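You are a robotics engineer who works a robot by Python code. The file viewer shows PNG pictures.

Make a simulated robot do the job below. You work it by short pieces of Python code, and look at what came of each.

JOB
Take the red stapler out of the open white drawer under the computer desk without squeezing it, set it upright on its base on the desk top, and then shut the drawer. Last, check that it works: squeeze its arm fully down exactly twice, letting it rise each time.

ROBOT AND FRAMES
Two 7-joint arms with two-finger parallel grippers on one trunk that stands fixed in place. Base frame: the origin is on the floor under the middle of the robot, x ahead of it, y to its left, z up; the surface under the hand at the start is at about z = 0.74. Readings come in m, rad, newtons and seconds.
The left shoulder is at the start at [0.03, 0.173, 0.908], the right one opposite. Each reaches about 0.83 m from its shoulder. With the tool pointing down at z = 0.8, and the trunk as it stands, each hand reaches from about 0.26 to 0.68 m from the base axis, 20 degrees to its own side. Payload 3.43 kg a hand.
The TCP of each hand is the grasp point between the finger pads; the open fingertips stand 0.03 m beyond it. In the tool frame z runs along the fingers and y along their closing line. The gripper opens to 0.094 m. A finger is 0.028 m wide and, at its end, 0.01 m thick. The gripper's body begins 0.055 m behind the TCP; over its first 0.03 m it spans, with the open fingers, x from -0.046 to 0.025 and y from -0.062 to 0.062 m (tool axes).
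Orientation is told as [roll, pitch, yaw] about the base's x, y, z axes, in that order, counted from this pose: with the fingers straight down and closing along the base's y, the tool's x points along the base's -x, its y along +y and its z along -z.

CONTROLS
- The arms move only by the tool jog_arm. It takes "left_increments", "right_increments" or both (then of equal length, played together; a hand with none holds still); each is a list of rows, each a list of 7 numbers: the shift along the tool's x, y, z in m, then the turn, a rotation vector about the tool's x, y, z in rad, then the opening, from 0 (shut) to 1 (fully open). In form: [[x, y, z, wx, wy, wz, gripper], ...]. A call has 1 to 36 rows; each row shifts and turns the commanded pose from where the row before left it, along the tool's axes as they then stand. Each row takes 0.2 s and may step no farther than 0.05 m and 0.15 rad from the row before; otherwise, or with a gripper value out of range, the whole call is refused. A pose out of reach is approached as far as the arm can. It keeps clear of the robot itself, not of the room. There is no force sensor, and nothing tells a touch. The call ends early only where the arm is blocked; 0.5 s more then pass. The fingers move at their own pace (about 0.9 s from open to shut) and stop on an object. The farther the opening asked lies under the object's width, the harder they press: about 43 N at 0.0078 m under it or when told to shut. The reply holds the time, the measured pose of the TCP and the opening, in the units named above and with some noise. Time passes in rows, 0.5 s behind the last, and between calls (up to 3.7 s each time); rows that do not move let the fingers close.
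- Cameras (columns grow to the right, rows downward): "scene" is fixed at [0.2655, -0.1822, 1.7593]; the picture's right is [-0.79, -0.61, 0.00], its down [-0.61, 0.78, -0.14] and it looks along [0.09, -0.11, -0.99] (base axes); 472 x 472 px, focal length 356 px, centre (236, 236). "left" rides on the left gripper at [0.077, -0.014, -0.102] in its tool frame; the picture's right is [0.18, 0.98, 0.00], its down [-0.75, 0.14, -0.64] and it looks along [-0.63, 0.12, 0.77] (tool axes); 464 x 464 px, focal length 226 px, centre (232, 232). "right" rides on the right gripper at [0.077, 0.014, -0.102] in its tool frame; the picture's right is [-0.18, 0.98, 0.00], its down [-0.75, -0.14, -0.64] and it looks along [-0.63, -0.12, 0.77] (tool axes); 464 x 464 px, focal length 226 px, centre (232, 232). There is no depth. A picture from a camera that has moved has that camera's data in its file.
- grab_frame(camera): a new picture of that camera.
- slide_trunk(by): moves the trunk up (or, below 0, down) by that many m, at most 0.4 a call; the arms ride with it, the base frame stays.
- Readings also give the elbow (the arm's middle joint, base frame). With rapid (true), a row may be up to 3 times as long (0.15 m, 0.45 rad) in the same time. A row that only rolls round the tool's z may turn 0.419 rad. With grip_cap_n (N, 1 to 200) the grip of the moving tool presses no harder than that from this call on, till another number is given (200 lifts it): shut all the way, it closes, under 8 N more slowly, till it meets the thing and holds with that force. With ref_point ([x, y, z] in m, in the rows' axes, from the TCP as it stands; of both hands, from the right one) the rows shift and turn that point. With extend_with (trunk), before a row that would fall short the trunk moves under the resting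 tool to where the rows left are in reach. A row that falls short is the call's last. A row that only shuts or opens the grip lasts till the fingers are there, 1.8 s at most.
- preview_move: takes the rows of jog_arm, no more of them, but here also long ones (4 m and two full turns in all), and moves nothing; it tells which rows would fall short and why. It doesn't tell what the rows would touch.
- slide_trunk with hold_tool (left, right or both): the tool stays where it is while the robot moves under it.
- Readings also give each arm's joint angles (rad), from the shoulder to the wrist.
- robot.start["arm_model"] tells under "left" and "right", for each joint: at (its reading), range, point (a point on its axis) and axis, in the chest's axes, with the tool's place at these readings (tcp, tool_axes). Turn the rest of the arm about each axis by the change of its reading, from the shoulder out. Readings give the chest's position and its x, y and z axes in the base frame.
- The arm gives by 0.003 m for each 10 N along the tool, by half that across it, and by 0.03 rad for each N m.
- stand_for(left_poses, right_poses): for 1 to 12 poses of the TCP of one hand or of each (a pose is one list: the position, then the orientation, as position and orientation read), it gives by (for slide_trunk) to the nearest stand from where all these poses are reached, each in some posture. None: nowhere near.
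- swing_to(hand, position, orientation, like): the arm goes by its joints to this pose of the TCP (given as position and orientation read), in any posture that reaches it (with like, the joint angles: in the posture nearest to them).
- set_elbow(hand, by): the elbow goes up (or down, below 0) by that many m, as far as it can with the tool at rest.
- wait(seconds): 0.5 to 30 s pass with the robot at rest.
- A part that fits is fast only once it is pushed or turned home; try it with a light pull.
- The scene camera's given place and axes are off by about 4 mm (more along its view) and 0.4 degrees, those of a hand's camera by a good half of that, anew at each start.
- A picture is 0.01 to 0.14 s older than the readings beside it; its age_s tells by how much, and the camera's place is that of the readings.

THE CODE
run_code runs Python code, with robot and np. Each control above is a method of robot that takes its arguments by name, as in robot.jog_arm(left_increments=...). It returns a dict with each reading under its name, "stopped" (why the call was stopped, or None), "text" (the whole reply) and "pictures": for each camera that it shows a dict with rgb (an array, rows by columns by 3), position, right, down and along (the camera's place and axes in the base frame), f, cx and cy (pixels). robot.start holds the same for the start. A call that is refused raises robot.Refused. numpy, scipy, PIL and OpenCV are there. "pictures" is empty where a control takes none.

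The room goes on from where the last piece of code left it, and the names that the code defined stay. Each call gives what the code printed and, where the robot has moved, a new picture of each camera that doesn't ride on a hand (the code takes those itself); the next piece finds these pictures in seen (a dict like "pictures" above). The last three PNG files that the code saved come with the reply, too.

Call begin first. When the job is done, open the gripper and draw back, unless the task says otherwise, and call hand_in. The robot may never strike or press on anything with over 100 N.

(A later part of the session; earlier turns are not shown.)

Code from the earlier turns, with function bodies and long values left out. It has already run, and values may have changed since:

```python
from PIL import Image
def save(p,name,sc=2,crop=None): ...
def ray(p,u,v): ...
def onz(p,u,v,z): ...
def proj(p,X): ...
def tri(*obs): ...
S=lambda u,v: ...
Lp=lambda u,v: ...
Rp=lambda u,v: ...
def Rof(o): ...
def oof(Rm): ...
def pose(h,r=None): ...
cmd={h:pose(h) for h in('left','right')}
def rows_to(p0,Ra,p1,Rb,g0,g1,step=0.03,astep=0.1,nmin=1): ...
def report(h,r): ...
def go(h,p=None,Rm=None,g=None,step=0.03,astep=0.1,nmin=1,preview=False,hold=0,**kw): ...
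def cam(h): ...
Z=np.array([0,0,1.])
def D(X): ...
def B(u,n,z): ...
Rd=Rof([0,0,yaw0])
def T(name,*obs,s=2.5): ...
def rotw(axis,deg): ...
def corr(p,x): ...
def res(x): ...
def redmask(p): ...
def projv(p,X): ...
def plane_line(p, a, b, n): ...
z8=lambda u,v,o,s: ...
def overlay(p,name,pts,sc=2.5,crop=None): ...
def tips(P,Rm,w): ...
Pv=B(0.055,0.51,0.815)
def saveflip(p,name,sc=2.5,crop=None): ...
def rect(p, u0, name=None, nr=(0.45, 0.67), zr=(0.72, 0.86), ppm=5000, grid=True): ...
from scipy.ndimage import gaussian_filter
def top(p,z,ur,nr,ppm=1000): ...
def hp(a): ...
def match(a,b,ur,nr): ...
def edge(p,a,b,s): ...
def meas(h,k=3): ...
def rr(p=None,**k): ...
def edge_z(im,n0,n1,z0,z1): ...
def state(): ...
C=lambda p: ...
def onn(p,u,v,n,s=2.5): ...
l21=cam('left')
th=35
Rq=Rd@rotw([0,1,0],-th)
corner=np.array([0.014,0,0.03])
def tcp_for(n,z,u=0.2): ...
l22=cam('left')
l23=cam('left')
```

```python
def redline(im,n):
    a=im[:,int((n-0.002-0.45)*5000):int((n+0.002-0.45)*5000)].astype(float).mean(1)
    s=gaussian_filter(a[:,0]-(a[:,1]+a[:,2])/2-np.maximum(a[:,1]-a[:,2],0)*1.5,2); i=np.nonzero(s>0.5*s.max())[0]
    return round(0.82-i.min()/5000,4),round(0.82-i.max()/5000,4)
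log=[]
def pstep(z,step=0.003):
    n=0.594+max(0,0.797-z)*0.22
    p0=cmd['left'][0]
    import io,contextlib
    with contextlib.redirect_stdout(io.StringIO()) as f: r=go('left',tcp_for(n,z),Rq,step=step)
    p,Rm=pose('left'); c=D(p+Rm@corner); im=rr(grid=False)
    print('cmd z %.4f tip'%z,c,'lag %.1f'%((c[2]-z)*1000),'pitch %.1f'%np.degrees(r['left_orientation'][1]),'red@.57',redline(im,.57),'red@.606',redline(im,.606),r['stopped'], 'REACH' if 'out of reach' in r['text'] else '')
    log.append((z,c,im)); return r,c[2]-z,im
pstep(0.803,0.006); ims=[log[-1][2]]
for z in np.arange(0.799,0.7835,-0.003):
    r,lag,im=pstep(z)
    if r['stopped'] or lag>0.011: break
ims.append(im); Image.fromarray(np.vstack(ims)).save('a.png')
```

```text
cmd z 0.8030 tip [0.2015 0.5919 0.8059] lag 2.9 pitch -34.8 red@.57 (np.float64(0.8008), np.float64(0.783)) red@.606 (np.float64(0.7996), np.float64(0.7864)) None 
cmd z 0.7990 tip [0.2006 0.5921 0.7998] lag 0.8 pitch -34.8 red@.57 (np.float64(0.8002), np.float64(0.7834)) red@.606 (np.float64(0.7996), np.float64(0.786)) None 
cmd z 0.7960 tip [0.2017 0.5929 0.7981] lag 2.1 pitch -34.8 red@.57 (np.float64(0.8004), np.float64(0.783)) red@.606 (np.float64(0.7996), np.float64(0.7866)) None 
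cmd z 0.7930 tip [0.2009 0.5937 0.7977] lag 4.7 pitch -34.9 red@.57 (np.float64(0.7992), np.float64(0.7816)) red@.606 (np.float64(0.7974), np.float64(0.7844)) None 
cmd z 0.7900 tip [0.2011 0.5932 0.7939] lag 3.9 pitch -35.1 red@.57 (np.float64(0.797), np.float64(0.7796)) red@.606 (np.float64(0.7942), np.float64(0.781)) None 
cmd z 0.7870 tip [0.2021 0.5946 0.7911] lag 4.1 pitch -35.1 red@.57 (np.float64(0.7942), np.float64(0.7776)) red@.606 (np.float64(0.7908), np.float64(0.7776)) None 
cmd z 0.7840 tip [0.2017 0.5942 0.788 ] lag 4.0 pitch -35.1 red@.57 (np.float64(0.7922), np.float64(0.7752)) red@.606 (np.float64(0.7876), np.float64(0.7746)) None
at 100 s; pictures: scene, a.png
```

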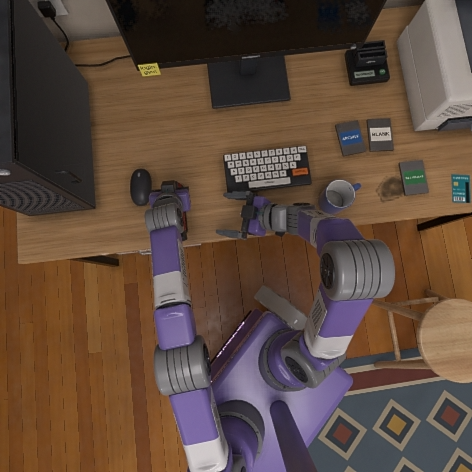

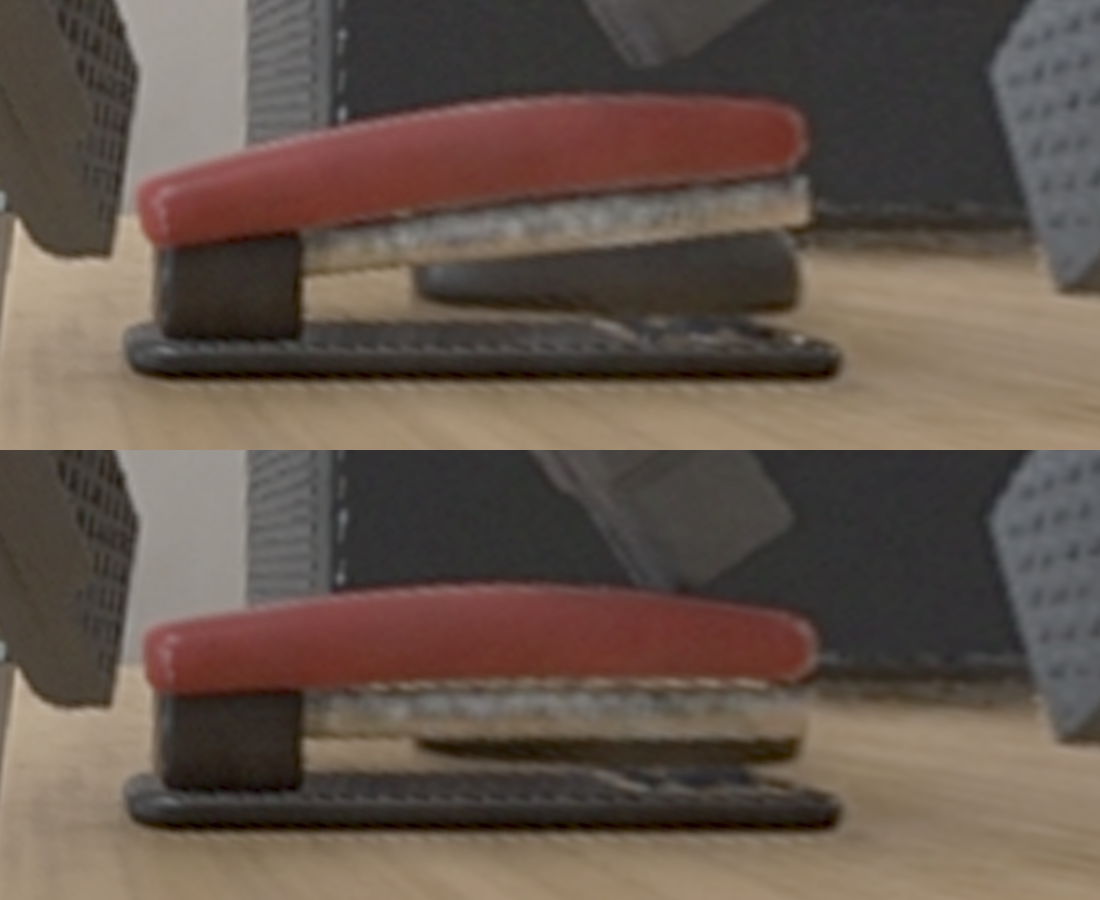

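```python
ims=[]
for z in np.arange(0.781,0.755,-0.0025):
    r,lag,im=pstep(z); ims.append(im)
    if r['stopped'] or lag>0.0105: break
Image.fromarray(np.vstack(ims[-3:])).save('a.png')
```

```text
cmd z 0.7810 tip [0.2023 0.5946 0.7861] lag 5.1 pitch -35.0 red@.57 (np.float64(0.7898), np.float64(0.7732)) red@.606 (np.float64(0.7846), np.float64(0.7706)) None 
cmd z 0.7785 tip [0.2018 0.5961 0.784 ] lag 5.5 pitch -35.0 red@.57 (np.float64(0.7884), np.float64(0.7714)) red@.606 (np.float64(0.782), np.float64(0.7682)) None 
cmd z 0.7760 tip [0.2018 0.5964 0.7839] lag 7.9 pitch -35.1 red@.57 (np.float64(0.7876), np.float64(0.771)) red@.606 (np.float64(0.7812), np.float64(0.7682)) None 
cmd z 0.7735 tip [0.2018 0.5965 0.7838] lag 10.3 pitch -35.1 red@.57 (np.float64(0.788), np.float64(0.771)) red@.606 (np.float64(0.7814), np.float64(0.7678)) None 
cmd z 0.7710 tip [0.2018 0.5968 0.7836] lag 12.6 pitch -35.4 red@.57 (np.float64(0.7876), np.float64(0.7708)) red@.606 (np.float64(0.781), np.float64(0.7682)) None
at 102 s; pictures: scene, a.png
```

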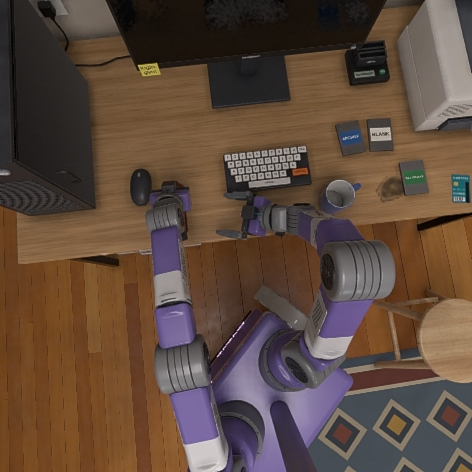

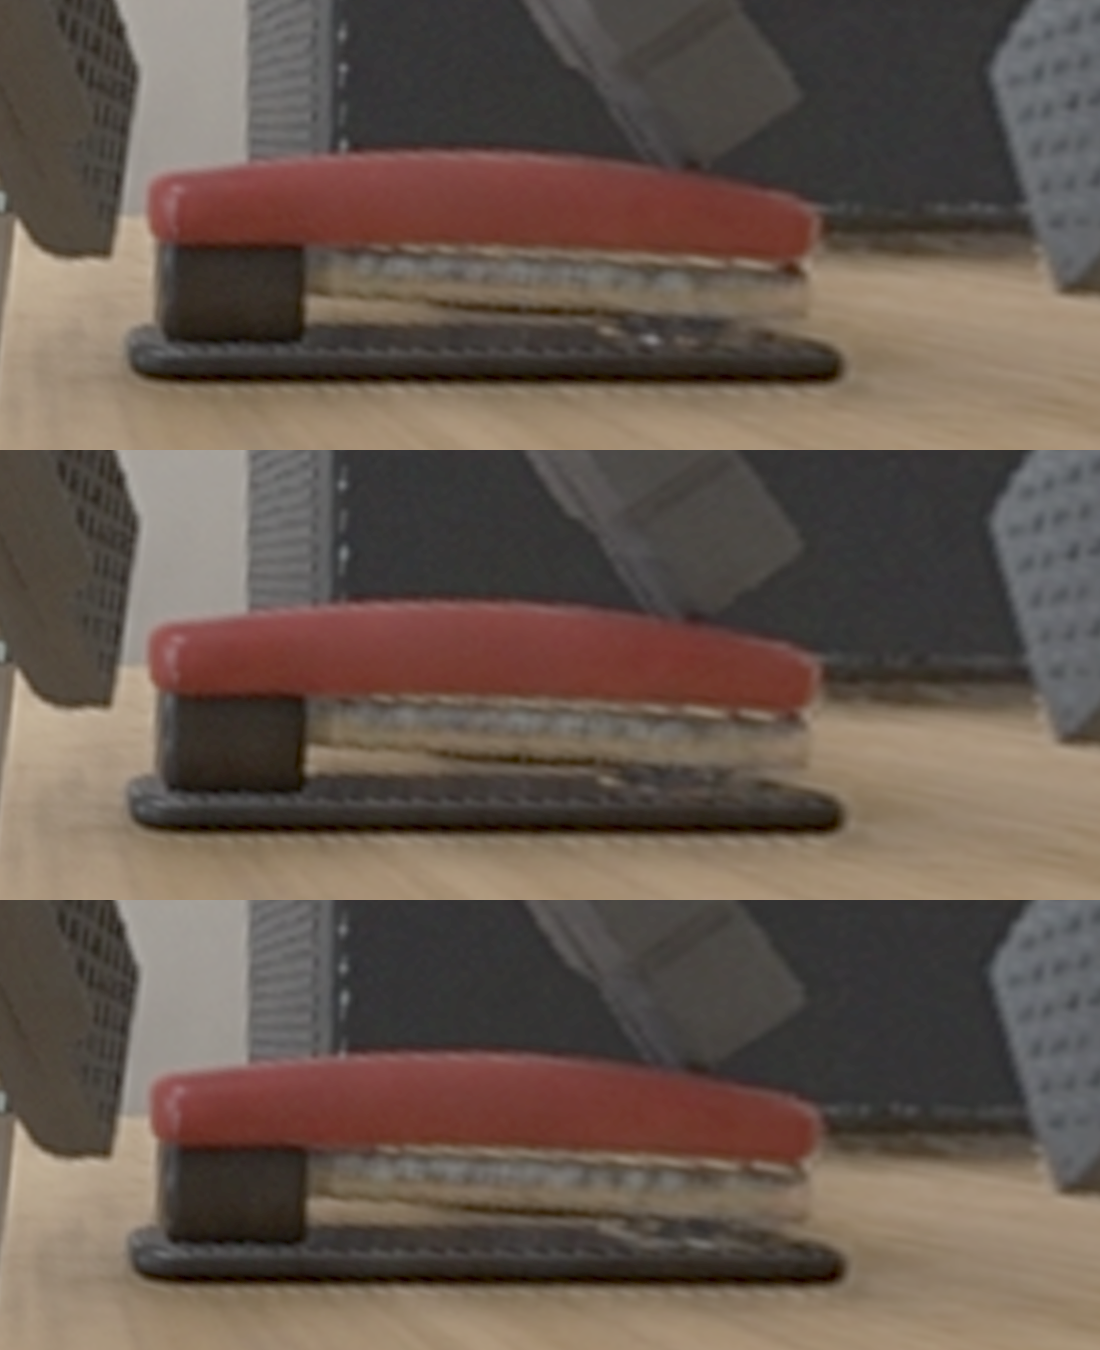

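```python
ims=[]
for z in (0.7695,0.768):
    r,lag,im=pstep(z); ims.append(im)
    if r['stopped']: break
Image.fromarray(np.vstack(ims)).save('a.png')
q=cam('right'); saveflip(q,'b.png',8,(180,150,330,240)); save(cam('left'),'l.png',2)
```

```text
cmd z 0.7695 tip [0.2018 0.597  0.7836] lag 14.1 pitch -35.4 red@.57 (np.float64(0.7878), np.float64(0.7706)) red@.606 (np.float64(0.781), np.float64(0.7684)) None 
cmd z 0.7680 tip [0.2012 0.602  0.7814] lag 13.4 pitch -36.0 red@.57 (np.float64(0.788), np.float64(0.7712)) red@.606 (np.float64(0.7816), np.float64(0.7682)) None
at 103 s; pictures: scene, a.png, b.png, l.png
```

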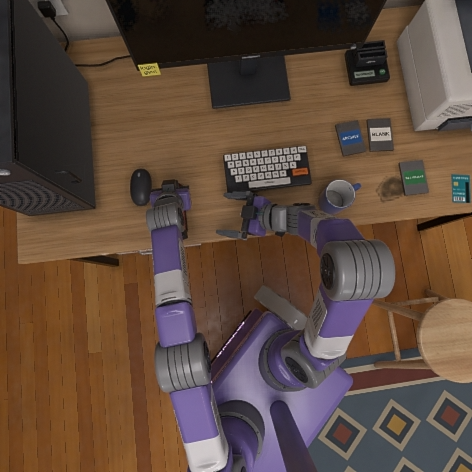

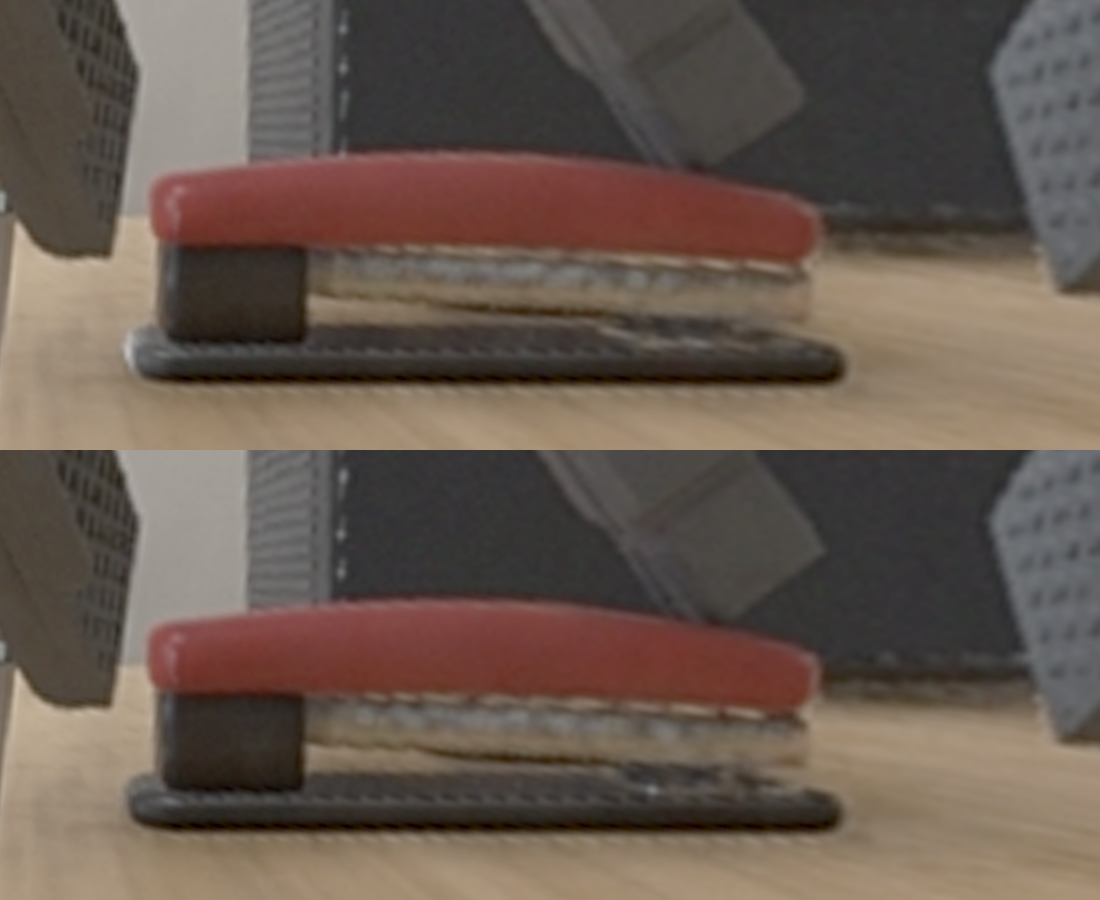

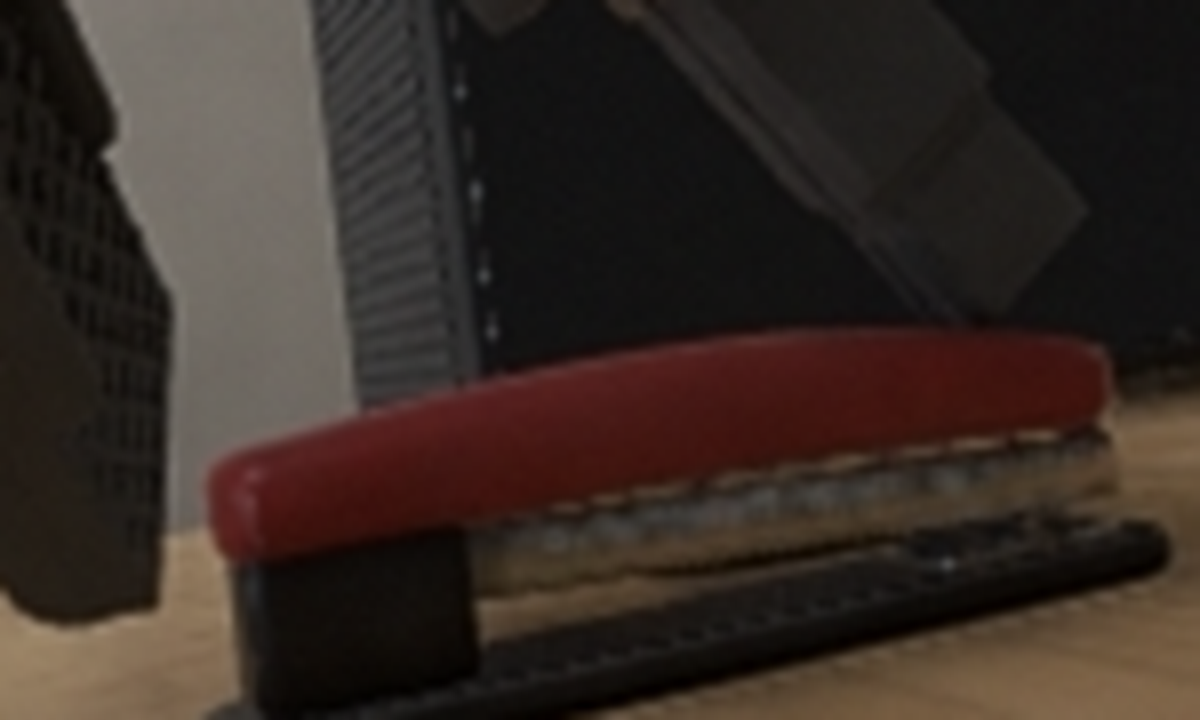

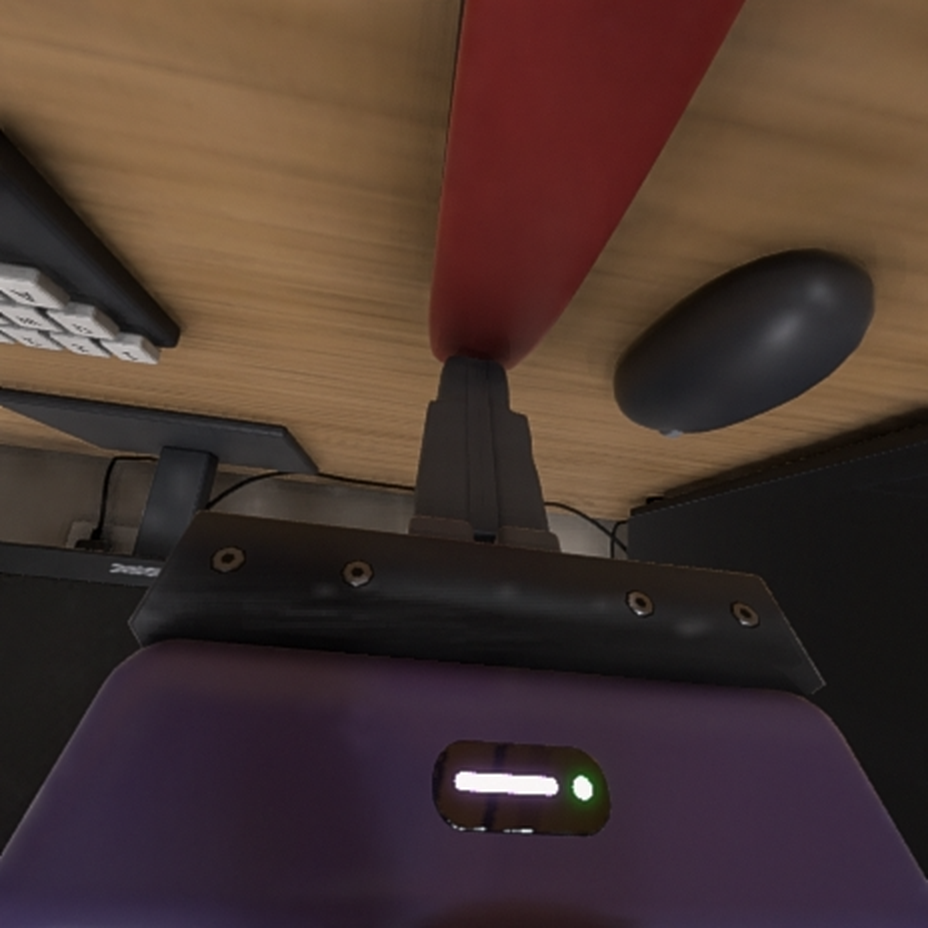

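```python
ims=[]
for z,s_ in ((0.78,0.004),(0.797,0.004),(0.815,0.008)):
    r,lag,im=pstep(z,s_); ims.append(im)
robot.wait(seconds=1.0)
im=rr(grid=False); print(redline(im,.57),redline(im,.606)); ims[-1]=im
Image.fromarray(np.vstack(ims)).save('a.png')
```

```text
cmd z 0.7800 tip [0.2023 0.5953 0.7846] lag 4.6 pitch -35.4 red@.57 (np.float64(0.79), np.float64(0.773)) red@.606 (np.float64(0.7846), np.float64(0.7706)) None 
cmd z 0.7970 tip [0.2029 0.5917 0.7991] lag 2.1 pitch -35.0 red@.57 (np.float64(0.8002), np.float64(0.7832)) red@.606 (np.float64(0.7994), np.float64(0.7864)) None 
cmd z 0.8150 tip [0.2012 0.5913 0.8176] lag 2.6 pitch -35.0 red@.57 (np.float64(0.8008), np.float64(0.7828)) red@.606 (np.float64(0.7996), np.float64(0.7864)) None 
(np.float64(0.801), np.float64(0.7834)) (np.float64(0.7994), np.float64(0.7864))
at 108 s; pictures: scene, a.png
```

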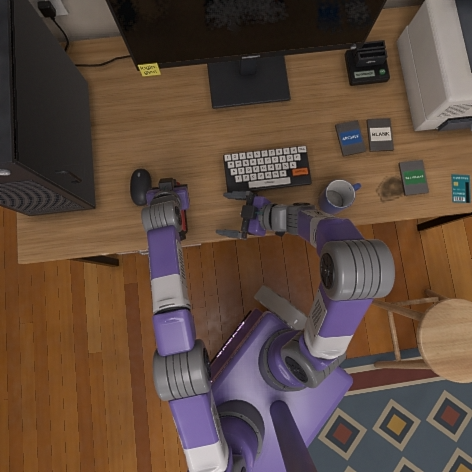

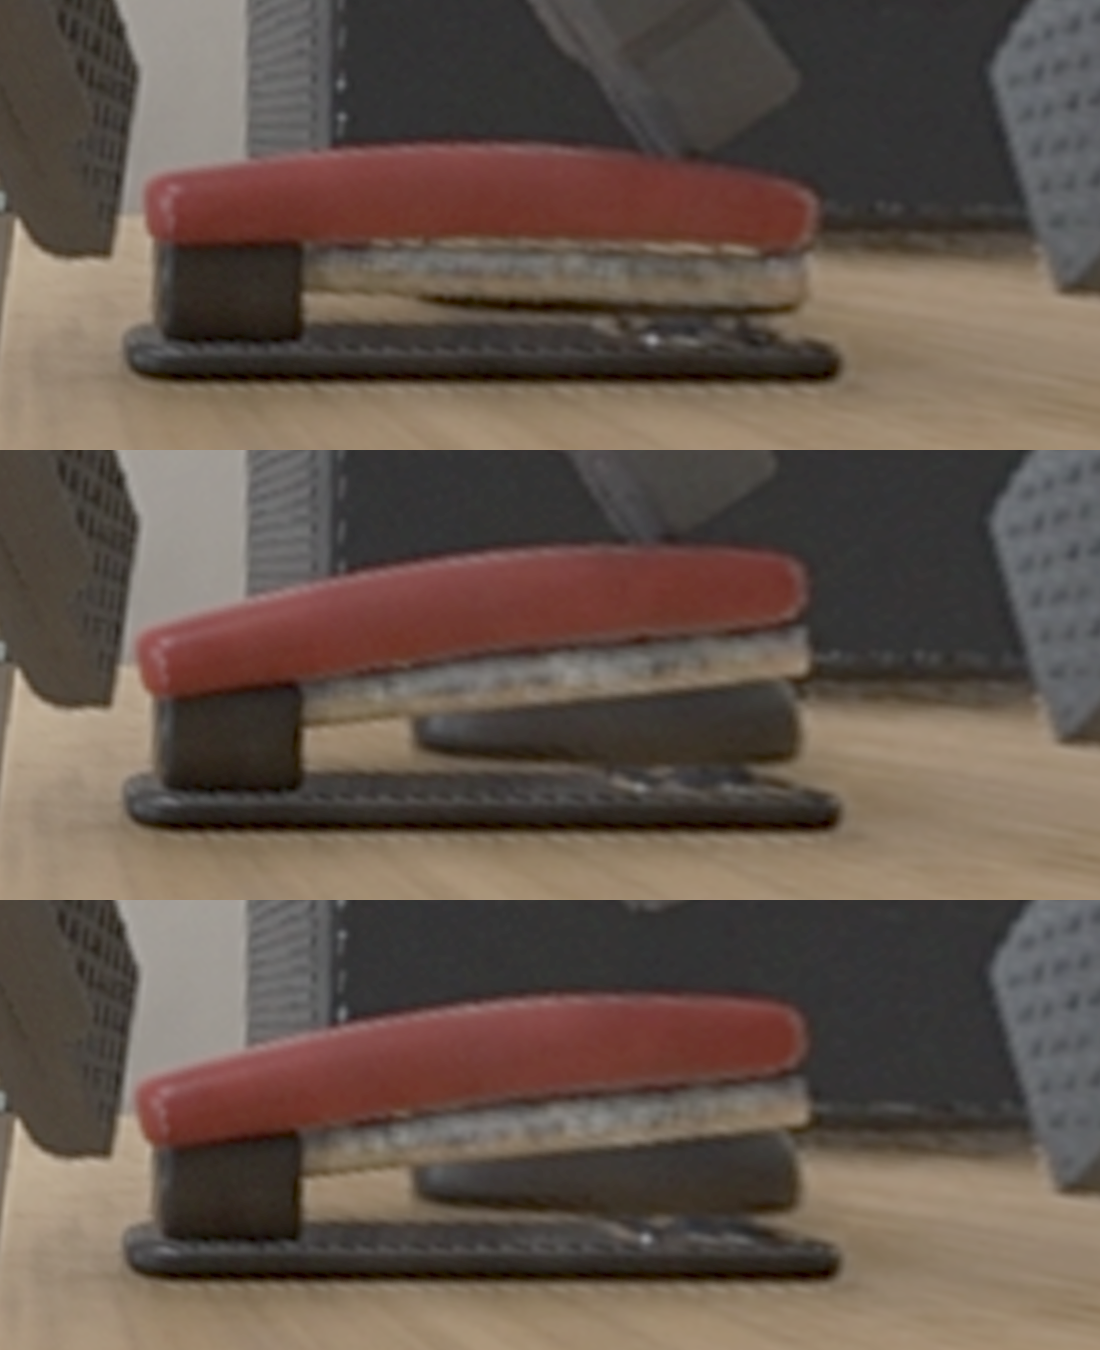

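```python
ims=[]
for z,s_ in ((0.797,0.006),(0.779,0.003),(0.7755,0.002),(0.7725,0.0015)):
    r,lag,im=pstep(z,s_); ims.append(im)
    if r['stopped']: break
Image.fromarray(np.vstack(ims[-2:])).save('a.png')
```

```text
cmd z 0.7970 tip [0.2021 0.5925 0.8003] lag 3.3 pitch -35.0 red@.57 (np.float64(0.8006), np.float64(0.7834)) red@.606 (np.float64(0.7994), np.float64(0.787)) None 
cmd z 0.7790 tip [0.2014 0.5958 0.7833] lag 4.3 pitch -35.2 red@.57 (np.float64(0.789), np.float64(0.772)) red@.606 (np.float64(0.7828), np.float64(0.7698)) None 
cmd z 0.7755 tip [0.2022 0.5961 0.7829] lag 7.4 pitch -35.2 red@.57 (np.float64(0.7876), np.float64(0.7712)) red@.606 (np.float64(0.7816), np.float64(0.7684)) None 
cmd z 0.7725 tip [0.2022 0.5969 0.7827] lag 10.2 pitch -35.5 red@.57 (np.float64(0.788), np.float64(0.771)) red@.606 (np.float64(0.7814), np.float64(0.768)) None
at 112 s; pictures: scene, a.png
```

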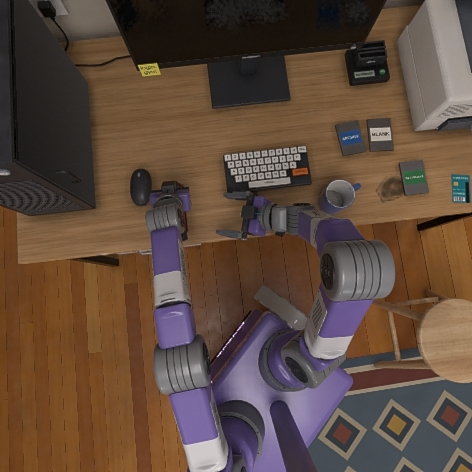

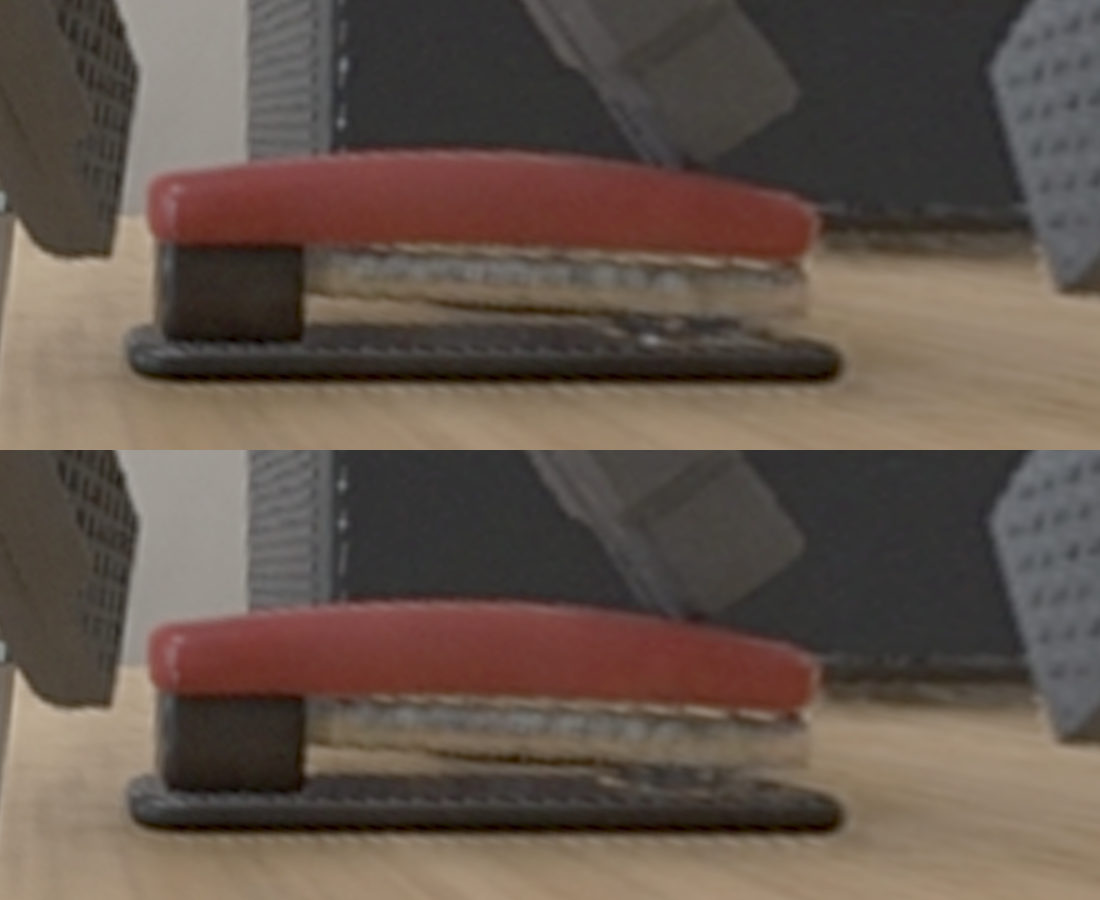

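```python
for z,s_ in ((0.797,0.004),(0.825,0.008)):
    r,lag,im=pstep(z,s_)
go('left',B(0.24,0.50,0.92),step=0.02)
im=rr(grid=False); print(redline(im,.57),redline(im,.606)); Image.fromarray(im).save('a.png')
go('left',B(0.40,0.26,0.92),g=1.0,step=0.025,grip_cap_n=200)
go('right',Pv+0.13*Z,step=0.02)
go('right',B(0.02,0.50,0.99),rotw(Z,50)@Rd@rotw([0,1,0],-35),step=0.02,astep=0.07)
save(cam('left'),'l.png',2)
```

```text
cmd z 0.7970 tip [0.2021 0.5912 0.7982] lag 1.2 pitch -34.9 red@.57 (np.float64(0.8004), np.float64(0.7832)) red@.606 (np.float64(0.7996), np.float64(0.7862)) None 
cmd z 0.8250 tip [0.2027 0.5914 0.8284] lag 3.4 pitch -35.0 red@.57 (np.float64(0.8012), np.float64(0.7832)) red@.606 (np.float64(0.7998), np.float64(0.7866)) None 
left t 116.6 pos [ 0.5201 -0.1888  0.9236] ori [ -0.1 -35.  -45.9] open 0.0 err [-0.2  3.2  3.6] aerr [-0.04  0.03 -0.03] stop None
   q [-0.85, 0.792, -0.297, 1.361, 0.07, 0.616, -0.246] elbow [0.2053, 0.0705, 1.1601] chest z 0.9082
(np.float64(0.8014), np.float64(0.7836)) (np.float64(0.8002), np.float64(0.787))
left t 119.3 pos [0.4677 0.0943 0.9225] ori [  0.1 -35.  -46. ] open 0.0937 err [-0.5  2.6  2.5] aerr [ 0.1  -0.03  0.01] stop None
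   q [-0.353, 0.187, -0.215, 1.981, 0.155, 0.56, -0.841] elbow [0.1218, 0.2569, 1.2092] chest z 0.9082
right t 121.3 pos [ 0.393  -0.3297  0.9453] ori [  0.2 -57.6  27.1] open 0.0939 err [-1.4 -1.7  0.3] aerr [-0.08  0.36  0.15] stop None
   q [0.15, -0.164, -0.48, 2.194, 0.967, 0.709, -1.927] elbow [0.0058, -0.2972, 1.2056] chest z 0.9082
right t 123.6 pos [ 0.3606 -0.3462  0.99  ] ori [ -0.2 -35.2   4. ] open 0.0939 err [-1.7 -1.1  0. ] aerr [-0.12 -0.25 -0.25] stop None
   q [0.583, -0.333, 0.152, 2.087, 0.096, 0.71, -0.653] elbow [-0.0266, -0.2393, 1.2218] chest z 0.9082
at 124 s; pictures: scene, a.png, l.png
```

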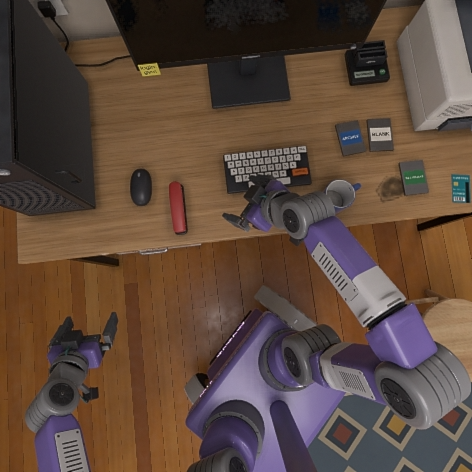

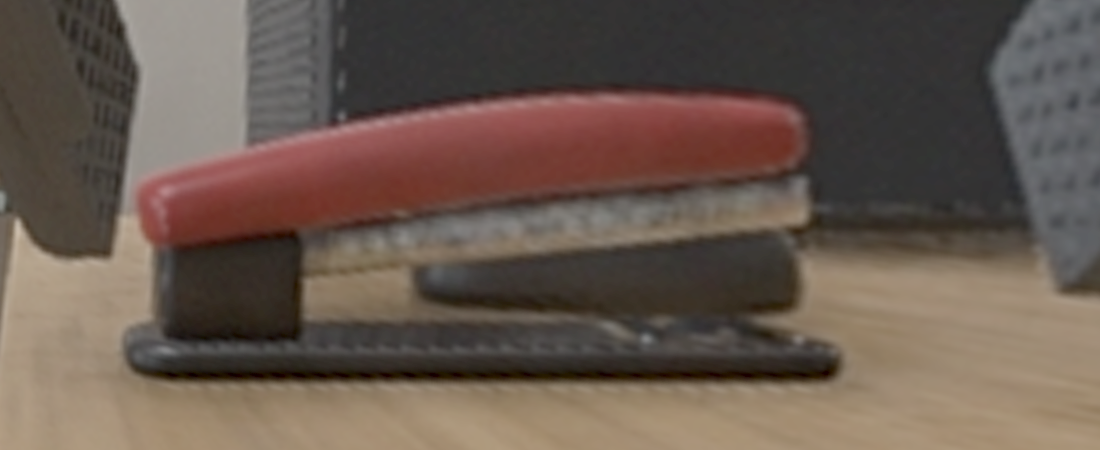

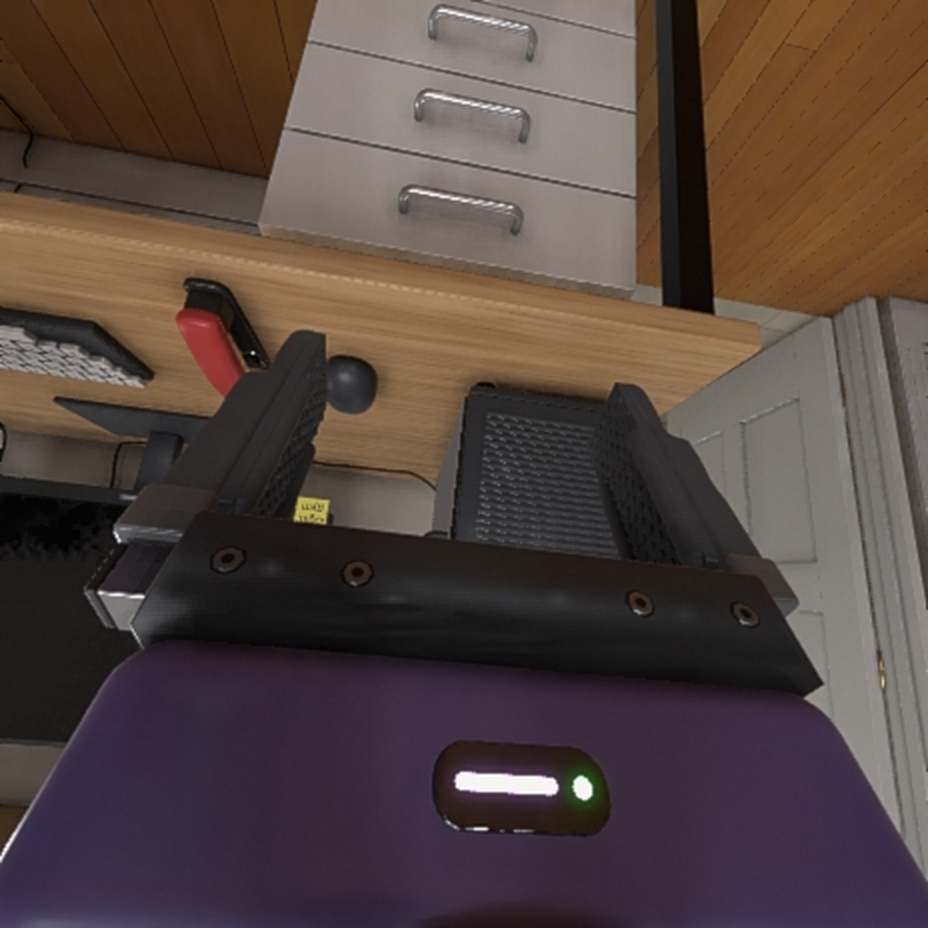

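Request:
hand_in()

```text
Handed in.
```

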